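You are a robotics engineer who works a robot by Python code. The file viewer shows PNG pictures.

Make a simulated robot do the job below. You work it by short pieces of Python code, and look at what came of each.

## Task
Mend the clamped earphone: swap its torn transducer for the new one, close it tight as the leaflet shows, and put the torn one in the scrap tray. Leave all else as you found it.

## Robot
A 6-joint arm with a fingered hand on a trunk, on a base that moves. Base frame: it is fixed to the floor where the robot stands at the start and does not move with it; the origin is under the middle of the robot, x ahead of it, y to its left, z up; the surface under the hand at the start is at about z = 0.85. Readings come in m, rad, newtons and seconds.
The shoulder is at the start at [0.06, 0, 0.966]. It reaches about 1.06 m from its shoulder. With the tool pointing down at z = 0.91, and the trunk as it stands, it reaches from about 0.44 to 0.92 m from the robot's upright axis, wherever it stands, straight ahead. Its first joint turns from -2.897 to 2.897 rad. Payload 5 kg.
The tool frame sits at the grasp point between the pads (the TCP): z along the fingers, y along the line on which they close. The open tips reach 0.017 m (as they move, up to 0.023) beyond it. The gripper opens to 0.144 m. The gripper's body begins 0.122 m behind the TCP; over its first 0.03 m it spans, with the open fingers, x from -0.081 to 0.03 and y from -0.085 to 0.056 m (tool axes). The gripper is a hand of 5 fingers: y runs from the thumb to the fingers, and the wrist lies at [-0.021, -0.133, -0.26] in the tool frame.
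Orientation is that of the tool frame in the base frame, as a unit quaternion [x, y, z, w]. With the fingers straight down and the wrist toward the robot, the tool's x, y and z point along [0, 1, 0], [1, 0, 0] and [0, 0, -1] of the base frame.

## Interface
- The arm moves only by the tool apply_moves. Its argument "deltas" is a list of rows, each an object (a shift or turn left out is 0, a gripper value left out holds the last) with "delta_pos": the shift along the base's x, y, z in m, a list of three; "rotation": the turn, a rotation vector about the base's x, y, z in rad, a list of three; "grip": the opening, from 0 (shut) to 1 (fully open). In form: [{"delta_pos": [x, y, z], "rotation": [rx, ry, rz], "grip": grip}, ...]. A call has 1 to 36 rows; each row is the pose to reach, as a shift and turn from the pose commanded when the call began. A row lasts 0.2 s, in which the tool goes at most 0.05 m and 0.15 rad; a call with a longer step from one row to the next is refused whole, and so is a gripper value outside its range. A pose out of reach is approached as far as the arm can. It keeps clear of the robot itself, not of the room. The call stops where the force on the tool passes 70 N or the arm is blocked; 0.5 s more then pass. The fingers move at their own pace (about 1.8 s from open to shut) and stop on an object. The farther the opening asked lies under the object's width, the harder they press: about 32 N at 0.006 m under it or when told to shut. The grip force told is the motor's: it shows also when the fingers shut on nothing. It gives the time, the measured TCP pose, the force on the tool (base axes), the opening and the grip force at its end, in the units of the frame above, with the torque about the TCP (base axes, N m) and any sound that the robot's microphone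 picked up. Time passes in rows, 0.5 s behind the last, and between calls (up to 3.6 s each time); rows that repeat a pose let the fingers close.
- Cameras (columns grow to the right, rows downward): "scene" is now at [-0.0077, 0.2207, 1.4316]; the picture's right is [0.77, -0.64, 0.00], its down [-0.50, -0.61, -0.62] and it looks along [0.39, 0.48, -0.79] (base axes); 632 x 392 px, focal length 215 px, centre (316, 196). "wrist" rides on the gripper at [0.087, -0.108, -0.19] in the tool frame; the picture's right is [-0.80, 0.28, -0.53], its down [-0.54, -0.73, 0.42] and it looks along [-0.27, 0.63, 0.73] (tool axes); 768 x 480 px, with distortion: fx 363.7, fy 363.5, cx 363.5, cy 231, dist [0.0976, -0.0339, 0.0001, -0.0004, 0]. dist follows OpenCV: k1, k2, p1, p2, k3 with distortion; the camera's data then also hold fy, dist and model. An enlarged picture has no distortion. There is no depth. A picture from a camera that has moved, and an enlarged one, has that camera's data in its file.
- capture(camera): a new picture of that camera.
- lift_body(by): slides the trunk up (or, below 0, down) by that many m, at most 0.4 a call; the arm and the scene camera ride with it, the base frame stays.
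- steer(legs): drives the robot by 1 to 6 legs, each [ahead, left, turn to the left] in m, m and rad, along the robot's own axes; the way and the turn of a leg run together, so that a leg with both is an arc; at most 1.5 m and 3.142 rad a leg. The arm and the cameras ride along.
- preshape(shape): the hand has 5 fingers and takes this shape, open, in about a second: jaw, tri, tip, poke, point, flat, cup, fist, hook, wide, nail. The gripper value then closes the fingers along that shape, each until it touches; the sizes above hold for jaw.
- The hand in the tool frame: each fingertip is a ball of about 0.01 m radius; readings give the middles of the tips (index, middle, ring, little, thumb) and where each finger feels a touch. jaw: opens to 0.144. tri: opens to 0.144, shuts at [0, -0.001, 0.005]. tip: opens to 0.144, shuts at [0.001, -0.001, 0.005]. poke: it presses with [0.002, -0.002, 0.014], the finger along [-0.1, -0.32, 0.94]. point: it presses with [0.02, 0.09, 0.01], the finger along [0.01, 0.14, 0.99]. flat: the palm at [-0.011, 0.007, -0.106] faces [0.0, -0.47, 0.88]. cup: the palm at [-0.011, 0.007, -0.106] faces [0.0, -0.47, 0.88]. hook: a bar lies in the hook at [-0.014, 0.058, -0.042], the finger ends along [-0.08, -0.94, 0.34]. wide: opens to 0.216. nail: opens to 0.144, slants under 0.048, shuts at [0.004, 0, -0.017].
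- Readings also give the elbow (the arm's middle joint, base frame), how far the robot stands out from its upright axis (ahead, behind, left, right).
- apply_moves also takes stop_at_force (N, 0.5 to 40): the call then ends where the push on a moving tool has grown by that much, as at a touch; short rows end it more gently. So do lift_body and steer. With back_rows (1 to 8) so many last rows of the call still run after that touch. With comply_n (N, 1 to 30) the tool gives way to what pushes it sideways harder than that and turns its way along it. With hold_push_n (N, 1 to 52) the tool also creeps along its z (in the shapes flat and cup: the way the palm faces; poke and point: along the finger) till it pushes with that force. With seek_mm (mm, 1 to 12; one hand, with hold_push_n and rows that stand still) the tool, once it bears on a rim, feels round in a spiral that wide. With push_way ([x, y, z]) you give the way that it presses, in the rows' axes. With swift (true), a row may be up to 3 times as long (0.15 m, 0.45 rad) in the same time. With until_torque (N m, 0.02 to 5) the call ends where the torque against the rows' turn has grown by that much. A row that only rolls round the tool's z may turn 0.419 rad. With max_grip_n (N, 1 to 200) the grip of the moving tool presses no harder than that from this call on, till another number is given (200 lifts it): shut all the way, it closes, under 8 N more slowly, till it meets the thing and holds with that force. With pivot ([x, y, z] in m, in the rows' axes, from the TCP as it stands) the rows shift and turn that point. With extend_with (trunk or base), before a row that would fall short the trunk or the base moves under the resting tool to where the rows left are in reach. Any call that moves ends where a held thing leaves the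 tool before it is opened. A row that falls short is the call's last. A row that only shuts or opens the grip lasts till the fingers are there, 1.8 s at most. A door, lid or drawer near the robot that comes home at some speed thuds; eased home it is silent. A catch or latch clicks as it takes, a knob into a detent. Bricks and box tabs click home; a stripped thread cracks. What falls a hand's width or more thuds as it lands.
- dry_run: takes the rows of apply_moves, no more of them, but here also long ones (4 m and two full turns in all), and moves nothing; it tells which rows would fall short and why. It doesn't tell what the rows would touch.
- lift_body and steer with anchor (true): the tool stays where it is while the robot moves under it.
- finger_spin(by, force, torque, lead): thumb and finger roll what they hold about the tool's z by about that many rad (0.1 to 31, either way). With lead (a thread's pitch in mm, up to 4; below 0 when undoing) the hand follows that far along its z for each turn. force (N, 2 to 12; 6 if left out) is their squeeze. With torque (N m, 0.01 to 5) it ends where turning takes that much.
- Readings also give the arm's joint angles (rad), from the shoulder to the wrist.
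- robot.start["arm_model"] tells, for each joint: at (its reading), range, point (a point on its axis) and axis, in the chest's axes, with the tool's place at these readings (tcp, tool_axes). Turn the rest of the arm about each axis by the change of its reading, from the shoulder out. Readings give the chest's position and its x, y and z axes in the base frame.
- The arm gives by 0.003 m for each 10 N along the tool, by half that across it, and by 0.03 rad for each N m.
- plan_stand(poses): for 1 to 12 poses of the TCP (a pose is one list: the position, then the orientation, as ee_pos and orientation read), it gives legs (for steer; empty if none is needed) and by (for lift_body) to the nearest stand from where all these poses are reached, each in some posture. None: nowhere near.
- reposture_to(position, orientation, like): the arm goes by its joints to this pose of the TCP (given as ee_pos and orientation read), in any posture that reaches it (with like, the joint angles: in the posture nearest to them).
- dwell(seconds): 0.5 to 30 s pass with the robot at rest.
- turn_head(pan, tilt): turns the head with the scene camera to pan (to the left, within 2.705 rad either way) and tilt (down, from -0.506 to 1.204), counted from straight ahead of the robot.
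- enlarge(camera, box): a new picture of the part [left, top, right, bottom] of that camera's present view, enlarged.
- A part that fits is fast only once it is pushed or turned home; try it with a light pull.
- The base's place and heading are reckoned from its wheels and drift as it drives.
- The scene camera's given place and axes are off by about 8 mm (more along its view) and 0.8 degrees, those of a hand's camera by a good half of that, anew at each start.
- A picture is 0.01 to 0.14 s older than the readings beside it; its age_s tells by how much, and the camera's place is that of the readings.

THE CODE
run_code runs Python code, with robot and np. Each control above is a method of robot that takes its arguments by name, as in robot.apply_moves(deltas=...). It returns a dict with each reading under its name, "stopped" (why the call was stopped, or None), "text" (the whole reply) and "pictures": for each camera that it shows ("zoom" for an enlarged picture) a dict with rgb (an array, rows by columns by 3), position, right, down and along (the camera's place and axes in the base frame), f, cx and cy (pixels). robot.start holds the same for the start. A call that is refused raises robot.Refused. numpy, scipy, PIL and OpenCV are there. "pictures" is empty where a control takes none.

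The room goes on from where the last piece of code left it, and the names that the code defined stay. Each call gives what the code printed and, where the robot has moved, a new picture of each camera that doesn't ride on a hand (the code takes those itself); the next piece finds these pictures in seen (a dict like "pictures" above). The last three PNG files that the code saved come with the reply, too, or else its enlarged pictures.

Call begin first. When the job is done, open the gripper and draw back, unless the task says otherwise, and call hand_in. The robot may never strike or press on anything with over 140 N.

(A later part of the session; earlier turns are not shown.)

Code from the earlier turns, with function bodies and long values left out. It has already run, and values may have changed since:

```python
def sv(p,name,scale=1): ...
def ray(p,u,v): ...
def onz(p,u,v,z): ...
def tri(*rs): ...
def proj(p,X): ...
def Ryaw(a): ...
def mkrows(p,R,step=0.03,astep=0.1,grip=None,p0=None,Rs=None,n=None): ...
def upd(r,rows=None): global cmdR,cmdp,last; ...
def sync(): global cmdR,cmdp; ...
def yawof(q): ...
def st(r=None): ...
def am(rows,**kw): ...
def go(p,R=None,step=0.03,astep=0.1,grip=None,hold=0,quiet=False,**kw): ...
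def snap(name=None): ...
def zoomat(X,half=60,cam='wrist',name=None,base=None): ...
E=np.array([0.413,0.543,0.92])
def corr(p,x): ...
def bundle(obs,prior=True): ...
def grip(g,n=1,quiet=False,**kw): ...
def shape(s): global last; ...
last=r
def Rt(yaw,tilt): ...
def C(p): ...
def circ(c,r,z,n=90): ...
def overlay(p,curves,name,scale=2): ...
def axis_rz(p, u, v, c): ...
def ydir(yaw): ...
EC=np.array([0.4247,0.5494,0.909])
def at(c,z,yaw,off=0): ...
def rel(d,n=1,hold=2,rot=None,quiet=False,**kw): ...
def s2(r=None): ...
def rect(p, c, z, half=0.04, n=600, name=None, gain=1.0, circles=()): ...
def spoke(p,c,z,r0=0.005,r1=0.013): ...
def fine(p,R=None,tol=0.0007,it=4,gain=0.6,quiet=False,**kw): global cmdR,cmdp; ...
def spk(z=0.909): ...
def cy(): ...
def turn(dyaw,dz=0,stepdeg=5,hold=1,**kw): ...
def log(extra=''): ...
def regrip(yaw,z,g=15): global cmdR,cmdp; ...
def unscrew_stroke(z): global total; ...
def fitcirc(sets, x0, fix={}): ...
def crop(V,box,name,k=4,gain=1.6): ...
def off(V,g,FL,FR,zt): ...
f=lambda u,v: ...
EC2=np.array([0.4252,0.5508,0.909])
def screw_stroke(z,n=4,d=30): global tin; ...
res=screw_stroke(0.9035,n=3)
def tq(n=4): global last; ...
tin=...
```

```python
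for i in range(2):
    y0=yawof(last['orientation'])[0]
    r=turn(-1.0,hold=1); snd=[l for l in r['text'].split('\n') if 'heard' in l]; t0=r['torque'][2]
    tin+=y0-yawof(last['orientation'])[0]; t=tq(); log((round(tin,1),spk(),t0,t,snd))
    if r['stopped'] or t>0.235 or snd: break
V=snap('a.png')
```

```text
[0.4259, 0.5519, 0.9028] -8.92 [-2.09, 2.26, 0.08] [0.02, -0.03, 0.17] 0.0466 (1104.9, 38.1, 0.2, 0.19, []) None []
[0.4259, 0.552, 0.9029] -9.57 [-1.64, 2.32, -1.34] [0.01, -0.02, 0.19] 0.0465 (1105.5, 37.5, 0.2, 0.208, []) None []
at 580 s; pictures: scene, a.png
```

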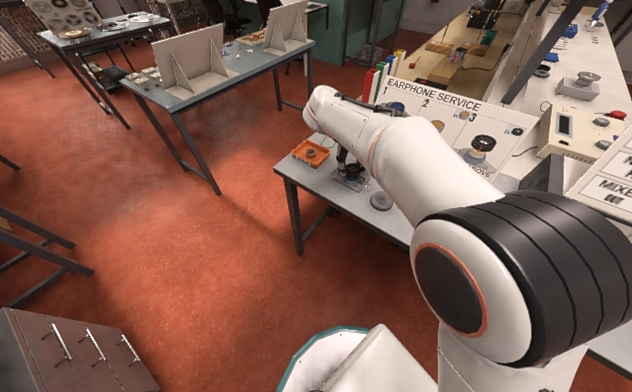

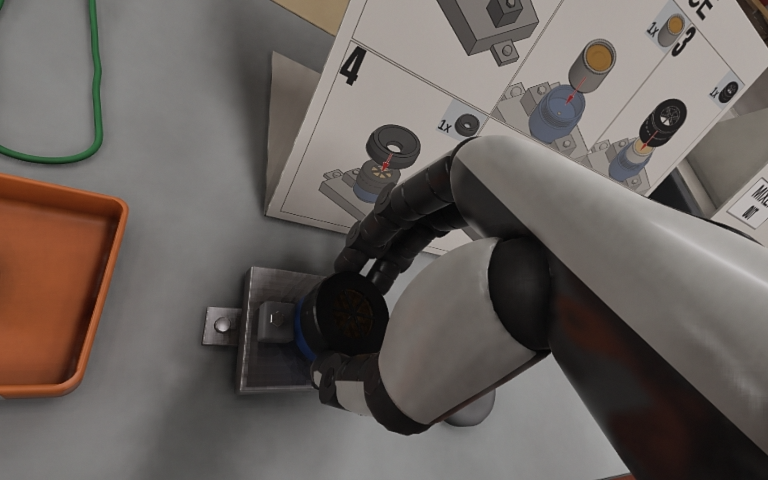

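```python
r=am([{'grip':0.42},{'grip':0.52},{'grip':0.56}]); s2()
sync()
go(at(EC2,0.96,-10),-10,step=0.012)
go([0.4295,0.4131,0.95],25,hold=2)
V18=snap(); Z18=zoomat(EC-[0,0,0.01],80,name='a.png',base=V18); print('spoke',spoke(Z18,EC,0.909))
Z18c=zoomat([0.4257,0.4145,0.862],90,name='c.png',base=V18)
go([0.42,0.45,0.935],Rt(40,35),hold=2,astep=0.07)
V19=snap(); Z19=zoomat([0.425,0.55,0.888],80,name='b.png',base=V19)
```

```text
pos [0.4261, 0.5518, 0.9033] yaw -9.82 F [-0.35, 0.34, -0.88] T [-0.04, 0.02, 0.0] open 0.0793 gf 0.1 stop None []
pos [0.4251, 0.5503, 0.9625] yaw -10.3 [ 0.0056 -0.0005] F [0.0, 0.4, 0.6] T [-0.04, 0.04, 0.0] open 0.0793 gf 0.1 stop None
pos [0.4291, 0.4116, 0.9524] yaw 24.59 [0.0016 0.0061] F [-1.1, 0.8, -0.4] T [0.01, -0.01, -0.02] open 0.0794 gf 0.1 stop None
spoke 37.0
pos [0.4185, 0.4502, 0.9341] yaw 39.62 [0.4438 0.3708] F [-1.1, 0.1, 0.6] T [0.0, -0.02, 0.0] open 0.0794 gf 0.2 stop None
at 589 s; pictures: scene, a.png, c.png, b.png
```

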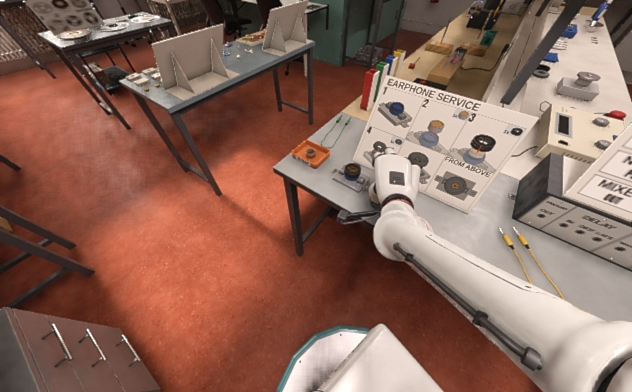

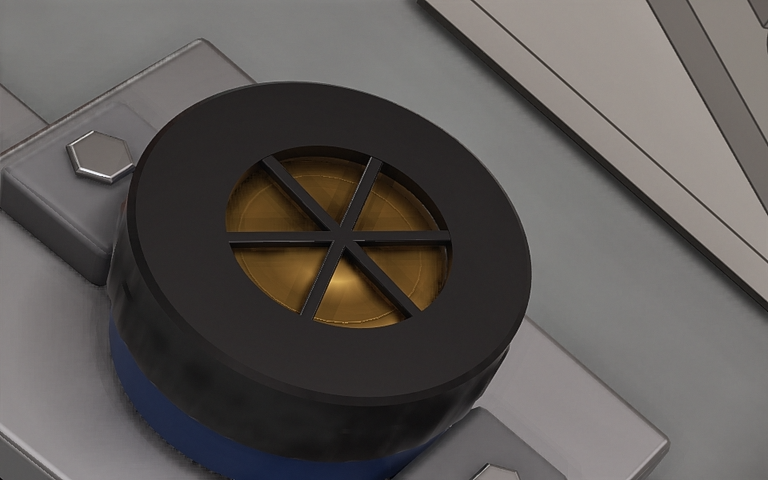

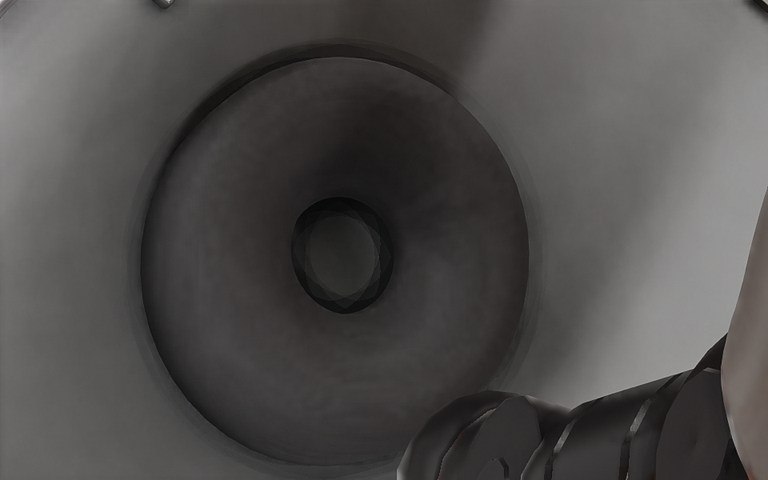

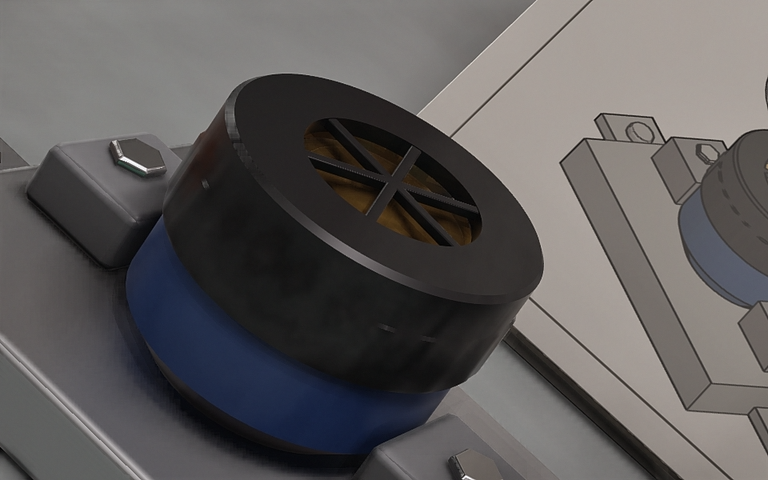

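```python
print(fitcirc([(Z18c,[(335,57),(141,260),(529,255),(340,465),(190,130),(470,112),(200,420)])],[0.426,0.414,0.863,0.037],{2:0.863}), onz(C(Z18c),342,255,0.862))
print('bias',onz(C(Z18),341,238,0.909)-np.array([0.4250,0.5505,0.909]))
go([0.425,0.42,0.96],25,hold=0,astep=0.07,grip=0.66)
CU=np.array([0.4250,0.4135])
go(at(CU,0.90,25),25,step=0.015,hold=1)
fine(at(CU,0.89,25),25)
V=snap('a.png'); Z=zoomat([*CU,0.862],100,name='b.png',base=V); Zcu=Z
```

```text
(array([0.4283, 0.414 , 0.863 , 0.0386]), 0.79) [0.4273 0.4143 0.862 ]
bias [ 0.     -0.0013  0.    ]
pos [0.4254, 0.4189, 0.9609] yaw 24.75 [0.006  0.0057] F [0.0, -0.6, -0.6] T [-0.01, 0.02, 0.05] open 0.0949 gf 0.0 stop None
pos [0.4239, 0.4111, 0.9003] yaw 24.75 [0.0043 0.0067] F [-0.4, 0.0, 0.2] T [0.02, -0.04, -0.02] open 0.0949 gf 0.0 stop None
pos [0.4258, 0.4142, 0.8899] yaw 24.75 F [0.1, -0.8, 0.0] T [0.02, 0.01, -0.03] open 0.0949 gf 0.1 stop None []
at 595 s; pictures: scene, a.png, b.png
```

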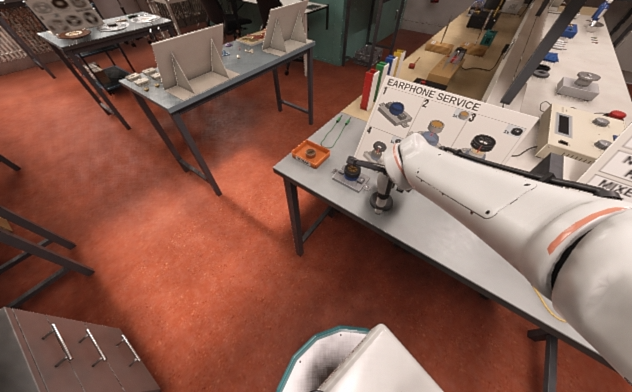

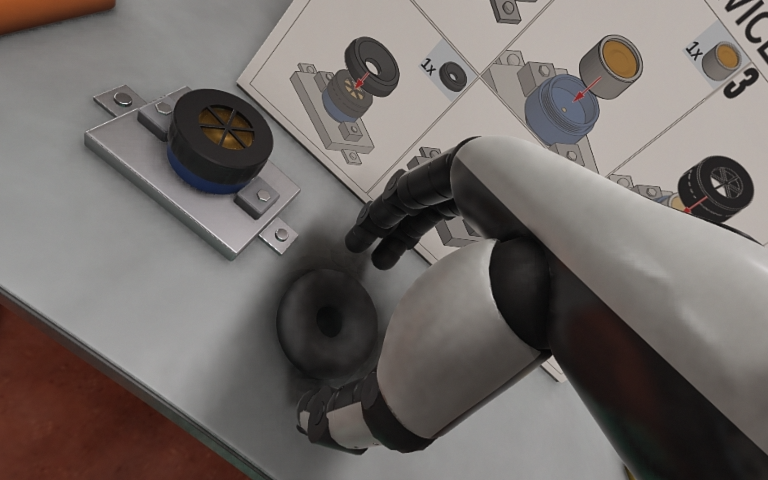

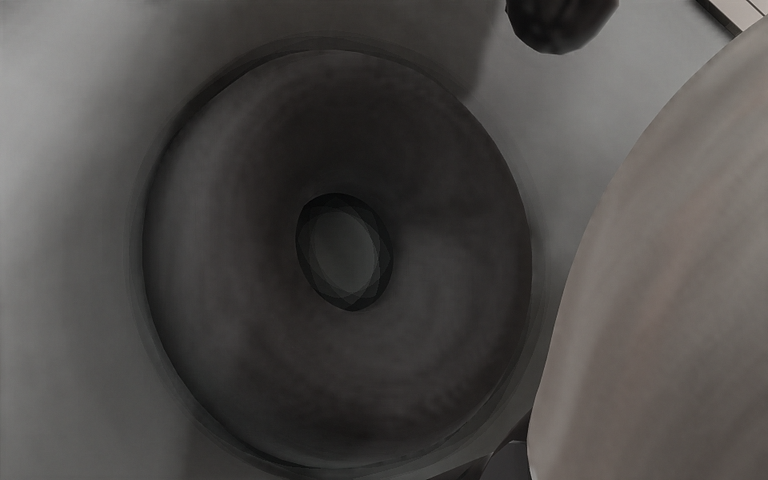

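```python
print(onz(C(Zcu),345,252,0.862))
CU=np.array([0.4260,0.4140])
r=rel([0,0,0.8675-last['ee_pos'][2]],n=11,hold=1,stop_at_force=3)
fine(at(CU,0.8675,25),25)
r=grip(0.3,n=5,max_grip_n=15); print(r['touch'],r['fingertips'])
cu_grasp=np.array(last['ee_pos'])
V=snap('a.png')
r=rel([0,0,0.025],n=6,hold=2); print(r.get('touch'))
V=snap('b.png'); zoomat([*CU,0.88],35,cam='scene',name='c.png');
```

```text
[0.4281 0.4136 0.862 ]
pos [0.4268, 0.4141, 0.8686] yaw 24.75 F [-0.5, 0.2, -0.2] T [0.0, -0.01, 0.02] open 0.0949 gf 0.1 stop None []
pos [0.4258, 0.4139, 0.8672] yaw 24.75 F [0.3, -0.3, 1.8] T [0.02, -0.05, 0.01] open 0.0964 gf 0.0 stop None []
pos [0.4256, 0.4138, 0.8672] yaw 24.75 [ 0.0017 -0.0011] F [-0.2, 0.3, 2.0] T [0.07, -0.07, 0.02] open 0.0631 gf 15.2 stop None
[[0.0122, 0.0358, 0.0083], [-0.0097, 0.0326, 0.0065], None, None, [0.0011, -0.0371, 0.003]] [[0.0138, 0.0406, 0.0057], [-0.0127, 0.0394, 0.0058], [-0.0349, -0.0088, -0.0898], [-0.0517, -0.0088, -0.0978], [-0.0001, -0.0449, 0.0046]]
pos [0.4254, 0.4149, 0.892] yaw 24.65 F [-0.27, -0.17, -0.32] T [0.01, -0.04, -0.03] open 0.0629 gf 15.1 stop None []
[[0.0111, 0.0343, 0.0054], [-0.0096, 0.0324, 0.0061], None, None, [0.0007, -0.0361, 0.0039]]
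at 603 s; pictures: scene, a.png, b.png, c.png
```

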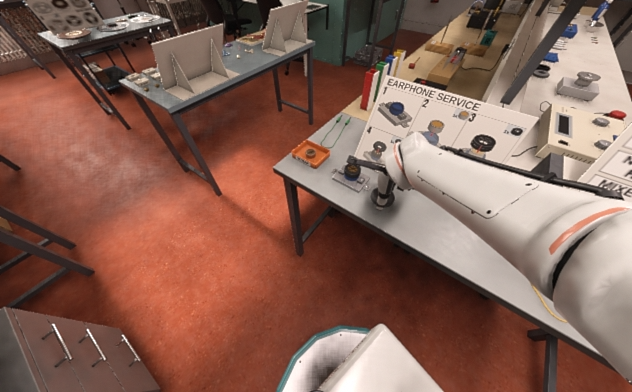

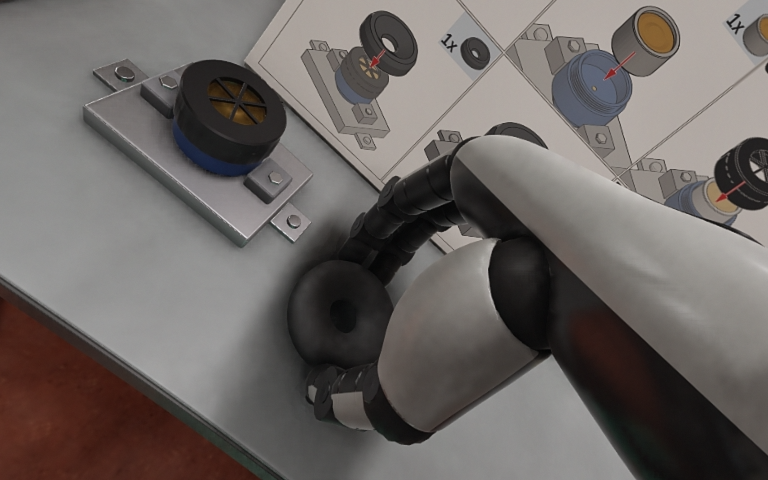

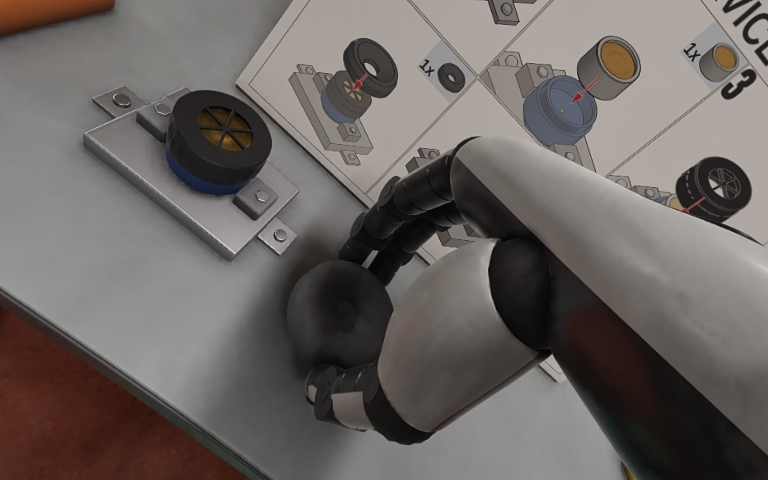

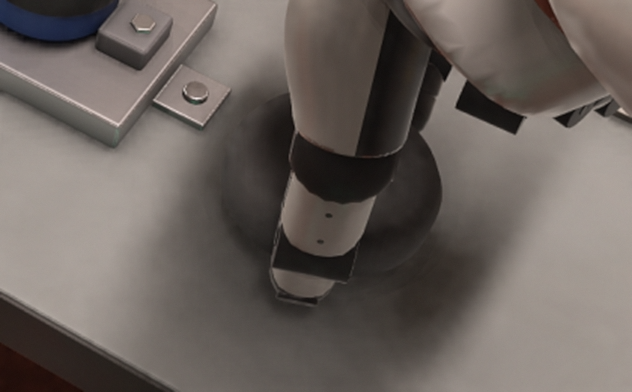

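```python
sync()
go(at(CU,0.96,25),25,step=0.015)
TG=np.array([0.4250,0.5505,0])
go(at(TG,0.96,30,0.0008),30,step=0.02)
go(at(TG,0.936,30,0.0008),30,step=0.008,hold=1)
fine(at(TG,0.934,30,0.0008),30)
V=snap(); Z=zoomat(np.array(last['ee_pos'])-[0,0,0.015],110,name='a.png',base=V)
r=rel([0,0,-0.022],n=24,hold=1,stop_at_force=3); print(r.get('touch'))
V=snap(); Z=zoomat(np.array(last['ee_pos'])-[0,0,0.015],110,name='b.png',base=V)
zoomat(EC,40,cam='scene',name='c.png');
```

```text
pos [0.4268, 0.4136, 0.9613] yaw 25.16 [ 0.0006 -0.0028] F [-0.1, -0.3, -1.0] T [-0.02, 0.01, 0.0] open 0.0627 gf 15.1 stop None
pos [0.4261, 0.5492, 0.9587] yaw 30.41 [-0.0027 -0.0007] F [-0.2, -0.5, -0.7] T [0.02, 0.06, 0.03] open 0.0621 gf 14.6 stop None
pos [0.4265, 0.55, 0.9361] yaw 30.35 [0.0003 0.0045] F [0.6, 0.1, -0.3] T [-0.01, 0.02, 0.01] open 0.0619 gf 14.8 stop None
pos [0.4257, 0.5504, 0.9347] yaw 29.84 F [-0.1, 0.0, 0.3] T [0.04, 0.01, -0.01] open 0.0624 gf 15.2 stop None []
pos [0.4257, 0.5521, 0.9211] yaw 29.84 F [0.6, 0.5, 0.4] T [-0.01, -0.05, 0.01] open 0.0623 gf 15.4 stop stopped in row 17: the force on the tool changed by as much as was asked; the commanded pose now lies on the row's line, as far along as the tool got []
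[[0.0115, 0.033, 0.0072], [-0.01, 0.0325, 0.0053], None, None, [0.0008, -0.0368, 0.0039]]
at 613 s; pictures: scene, a.png, b.png, c.png
```

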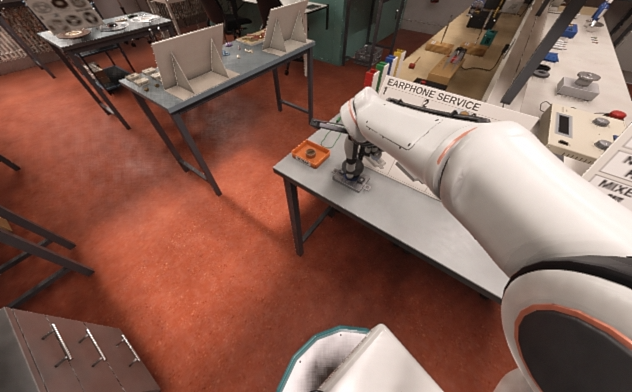

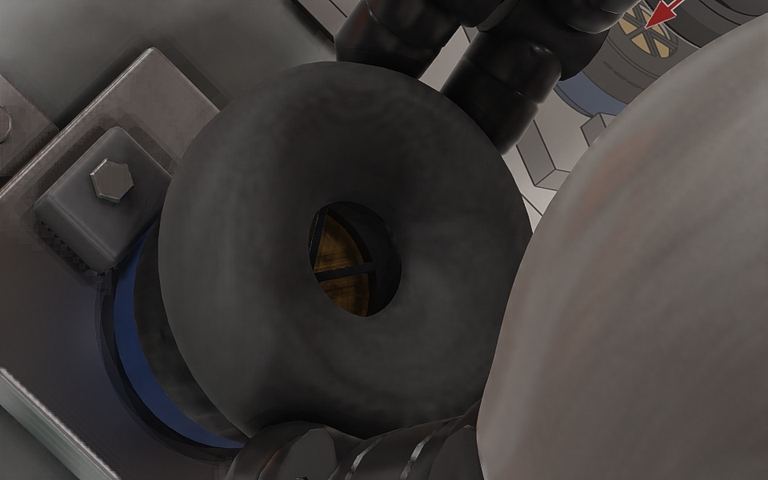

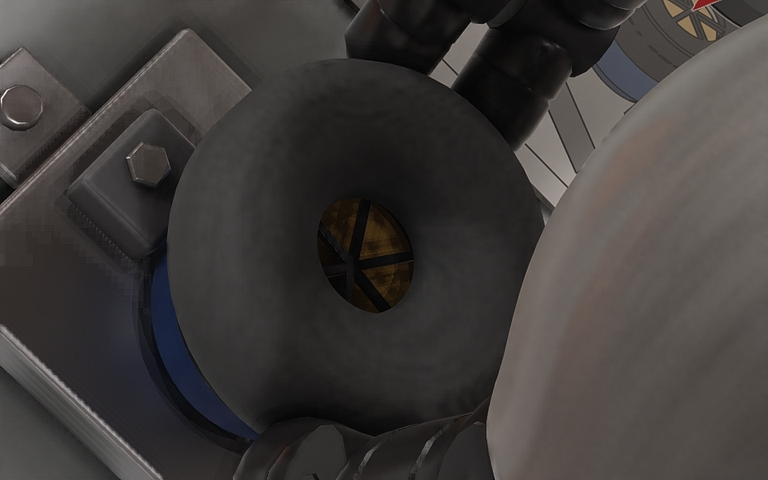

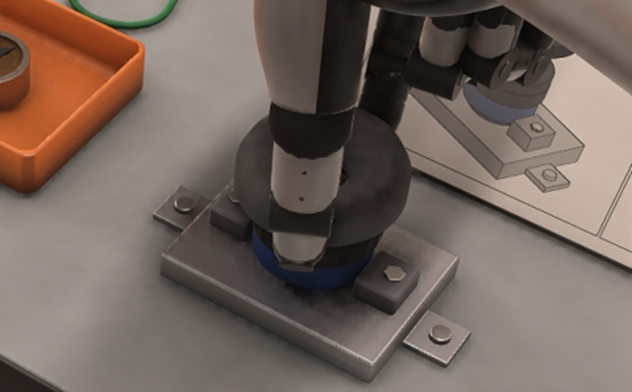

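```python
grip(0.3,n=2,max_grip_n=20,quiet=True)
for i in range(10):
    r=rel([0,0,-0.0012],quiet=True); log(r.get('touch'))
    if r['stopped'] or 'heard' in r['text'] or r['mean force'][2]>17: break
V=snap(); Z=zoomat(np.array(last['ee_pos'])-[0,0,0.015],110,name='b.png',base=V)
zoomat(EC,40,cam='scene',name='c.png');
```

```text
[0.425, 0.5509, 0.9212] 29.84 [-0.58, 0.31, 1.46] [0.0, -0.01, 0.02] 0.0627 [[0.0116, 0.0329, 0.0064], [-0.0097, 0.0321, 0.0053], None, None, [0.0016, -0.0367, 0.0037]] None []
[0.4268, 0.5516, 0.9186] 29.84 [0.53, -0.03, 1.79] [0.04, 0.01, -0.01] 0.0627 [[0.0109, 0.0335, 0.0064], [-0.01, 0.033, 0.0054], None, None, [0.0007, -0.0362, 0.0042]] None []
[0.4267, 0.5521, 0.9181] 29.9 [-0.18, -0.82, 2.65] [0.03, -0.06, 0.02] 0.0625 [[0.0111, 0.033, 0.0059], [-0.0095, 0.0316, 0.0058], None, None, [0.001, -0.0367, 0.0038]] None []
[0.426, 0.5515, 0.9183] 30.0 [-0.33, -1.67, 5.11] [0.06, -0.08, -0.04] 0.0629 [[0.0111, 0.0329, 0.0056], [-0.0097, 0.033, 0.0046], None, None, [0.0015, -0.0373, 0.0037]] None []
[0.426, 0.5515, 0.9183] 30.0 [-0.23, -1.4, 4.77] [0.08, -0.11, -0.03] 0.0629 [[0.0114, 0.033, 0.0058], [-0.0103, 0.032, 0.0046], None, None, [0.001, -0.0377, 0.0042]] None []
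[0.4261, 0.5517, 0.918] 30.0 [-0.52, -2.37, 6.47] [0.09, -0.17, -0.05] 0.063 [[0.0111, 0.0336, 0.0062], [-0.0106, 0.032, 0.0052], None, None, [0.0008, -0.0374, 0.0038]] None []
[0.4266, 0.5511, 0.9147] 29.84 [1.42, -0.7, 3.52] [-0.03, 0.09, -0.01] 0.063 [[0.0112, 0.0329, 0.0047], [-0.0097, 0.0323, 0.005], None, None, [0.0002, -0.0366, 0.004]] None ['heard: snap']
at 618 s; pictures: scene, b.png, c.png
```

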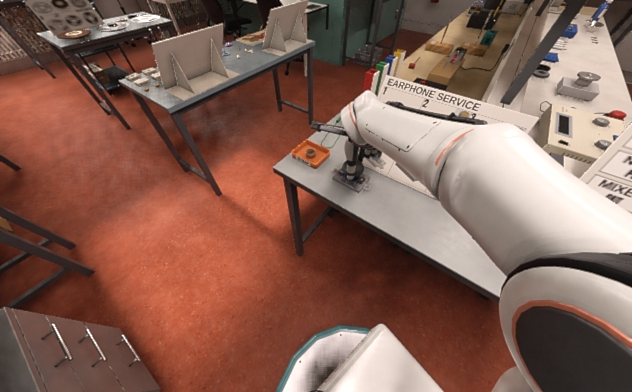

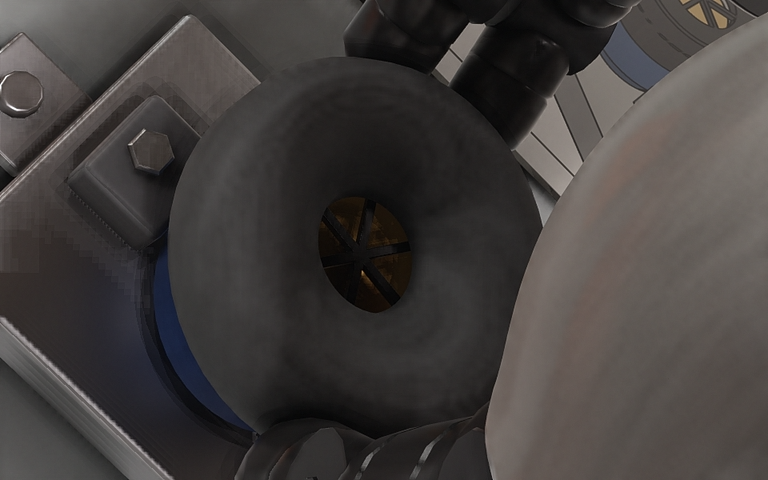

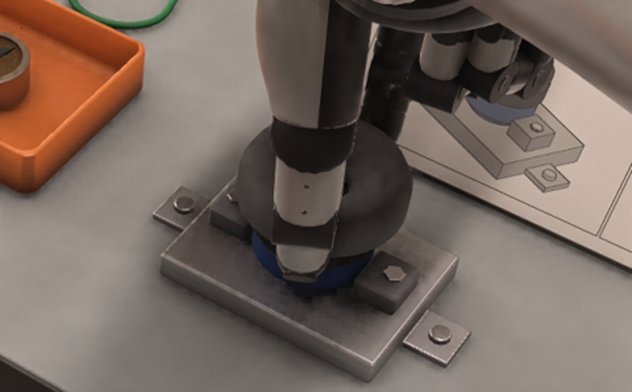

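```python
r=rel([0,0,-0.0012],quiet=True); log('push')
for i in range(8):
    r=rel([0,0,0.001],quiet=True); log('up')
    if r['mean force'][2]<-2.0 or 'heard' in r['text']: break
r=rel([0,0,-0.002],quiet=True); log('back')
r=am([{'grip':g} for g in [0.47,0.52,0.6,0.66,0.66]]); s2()
sync()
go(at(TG,0.98,30),30,step=0.012)
go([0.42,0.45,0.98],30,hold=0)
go([0.42,0.44,0.925],Rt(40,35),hold=2,astep=0.07,grip=0.4)
V20=snap(); Z20=zoomat([0.425,0.55,0.89],100,name='a.png',base=V20)
go([0.42,0.45,0.99],30,hold=0,astep=0.07)
go([0.40,0.46,0.99],-45,hold=2)
V21=snap(); Z21=zoomat(E,120,name='b.png',base=V21)
```

```text
[0.4267, 0.5512, 0.9146] 29.84 [0.46, -1.81, 5.48] [-0.01, 0.1, -0.02] 0.063 push None []
[0.4267, 0.5511, 0.9148] 29.84 [0.35, -1.84, 4.26] [0.03, 0.06, -0.01] 0.0626 up None []
[0.4266, 0.5512, 0.9148] 29.84 [2.11, -3.53, 4.77] [0.02, 0.08, -0.01] 0.0623 up None []
[0.4267, 0.551, 0.9149] 29.84 [0.8, -2.6, 3.52] [0.03, 0.01, -0.03] 0.0623 up None []
[0.4266, 0.5509, 0.9152] 29.84 [2.05, -2.12, 0.62] [0.08, 0.04, 0.06] 0.0624 up None []
[0.4265, 0.5509, 0.9152] 29.84 [2.45, -2.43, -1.74] [-0.03, 0.02, 0.02] 0.0623 up None []
[0.4268, 0.5495, 0.9155] 30.0 [3.02, -2.32, -3.22] [0.01, -0.02, 0.06] 0.0618 up None []
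[0.4269, 0.5494, 0.9153] 30.0 [1.87, -1.86, -0.09] [-0.02, 0.05, 0.05] 0.0621 back None []
pos [0.4265, 0.5498, 0.9155] yaw 29.9 F [0.5, -0.44, 0.03] T [0.0, -0.05, -0.03] open 0.094 gf 0.0 stop None []
pos [0.4241, 0.5509, 0.9798] yaw 29.9 [-0.0007  0.0027] F [0.3, 0.3, 0.2] T [-0.01, -0.04, -0.03] open 0.0943 gf 0.0 stop None
pos [0.4203, 0.4498, 0.9793] yaw 30.0 [0.002  0.0035] F [-1.0, 0.2, -0.6] T [-0.01, 0.0, -0.01] open 0.0944 gf 0.2 stop None
pos [0.4189, 0.4405, 0.9245] yaw 40.15 [0.4456 0.3644] F [0.0, 0.5, 0.3] T [0.01, -0.01, 0.0] open 0.0579 gf 0.1 stop None
pos [0.4188, 0.4496, 0.9887] yaw 30.0 [-0.0003 -0.0045] F [0.1, -0.2, -0.9] T [-0.01, 0.03, -0.03] open 0.0579 gf 0.1 stop None
pos [0.3992, 0.4612, 0.9893] yaw -45.08 [ 0.0012 -0.0082] F [0.0, -0.4, -0.6] T [0.0, -0.02, 0.03] open 0.0579 gf 0.1 stop None
at 638 s; pictures: scene, a.png, b.png
```

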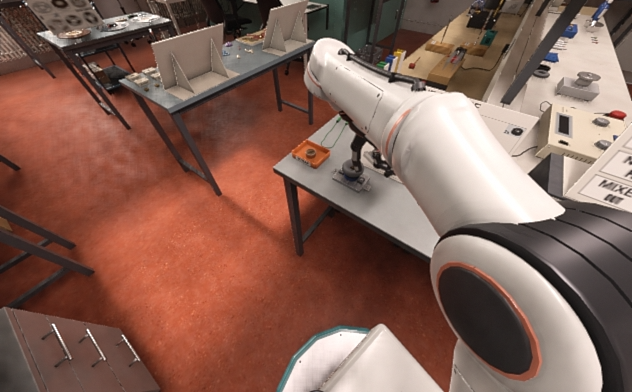

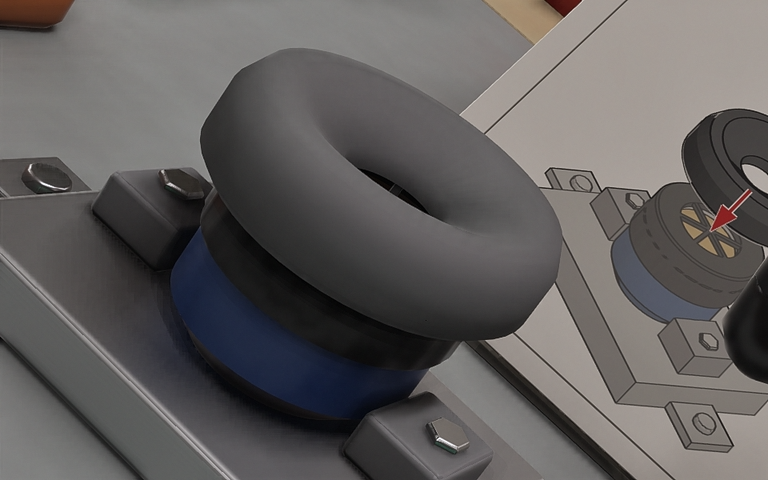

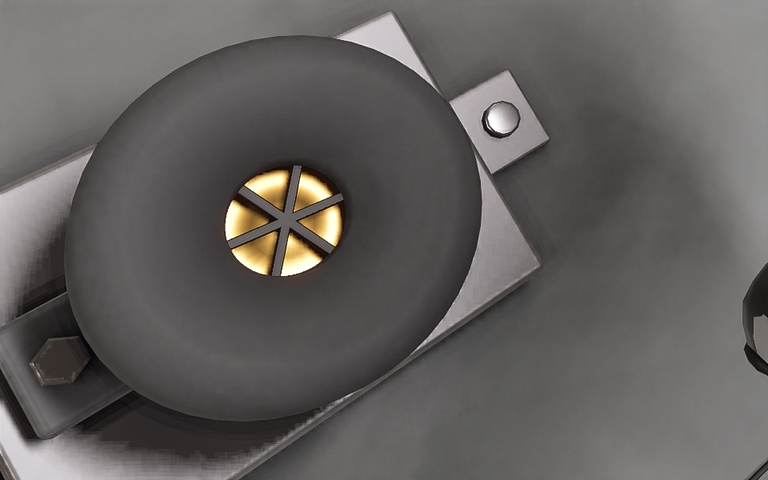

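```python
print('spoke',spoke(Z21,EC,0.909,r0=0.003,r1=0.008))
go([0.405,0.40,1.06],-10,hold=0)
go([0.411,0.348,1.09],0,hold=1,grip=1.0)
shape('jaw'); grip(1.0,n=2)
r=robot.enlarge(camera='scene',box=[285,110,465,250]); sv(r['pictures']['zoom'],'a.png')
snap('b.png');
```

```text
spoke 38.2
pos [0.4032, 0.4014, 1.0581] yaw -9.98 [0. 0.] F [0.6, -0.2, 0.4] T [-0.01, 0.03, 0.0] open 0.0579 gf 0.2 stop None
pos [0.4101, 0.3485, 1.0894] yaw -0.0 [-0.0042 -0.0014] F [-0.2, 0.2, 0.0] T [0.01, 0.01, 0.03] open 0.1428 gf 0.1 stop None
pos [0.4103, 0.3484, 1.0893] yaw -0.0 [-0.0042 -0.0014] F [0.6, 0.4, 0.5] T [0.03, 0.0, -0.01] open 0.1387 gf 0.0 stop None
at 643 s; pictures: scene, a.png, b.png
```

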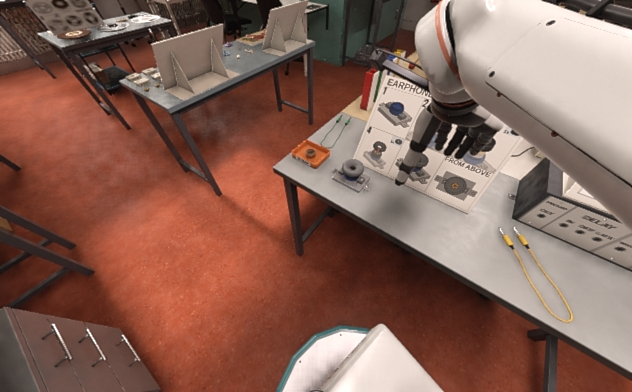

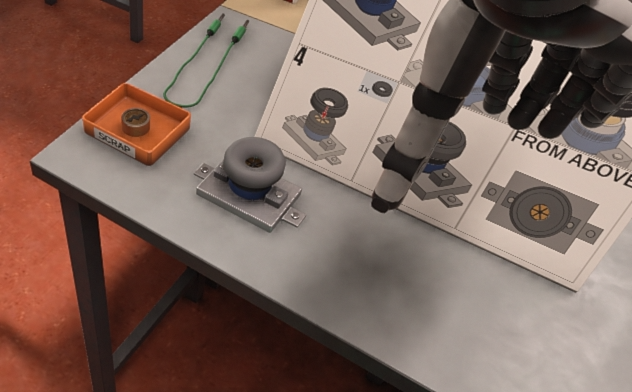

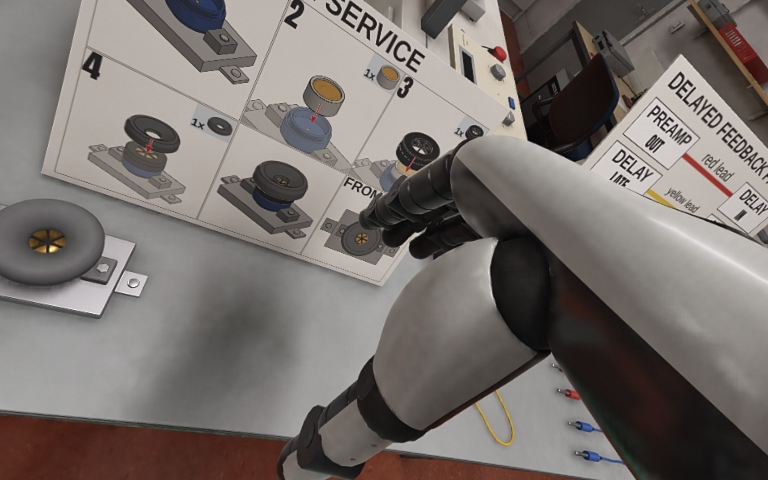

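Request:
hand_in()

```text
Handed in.
```

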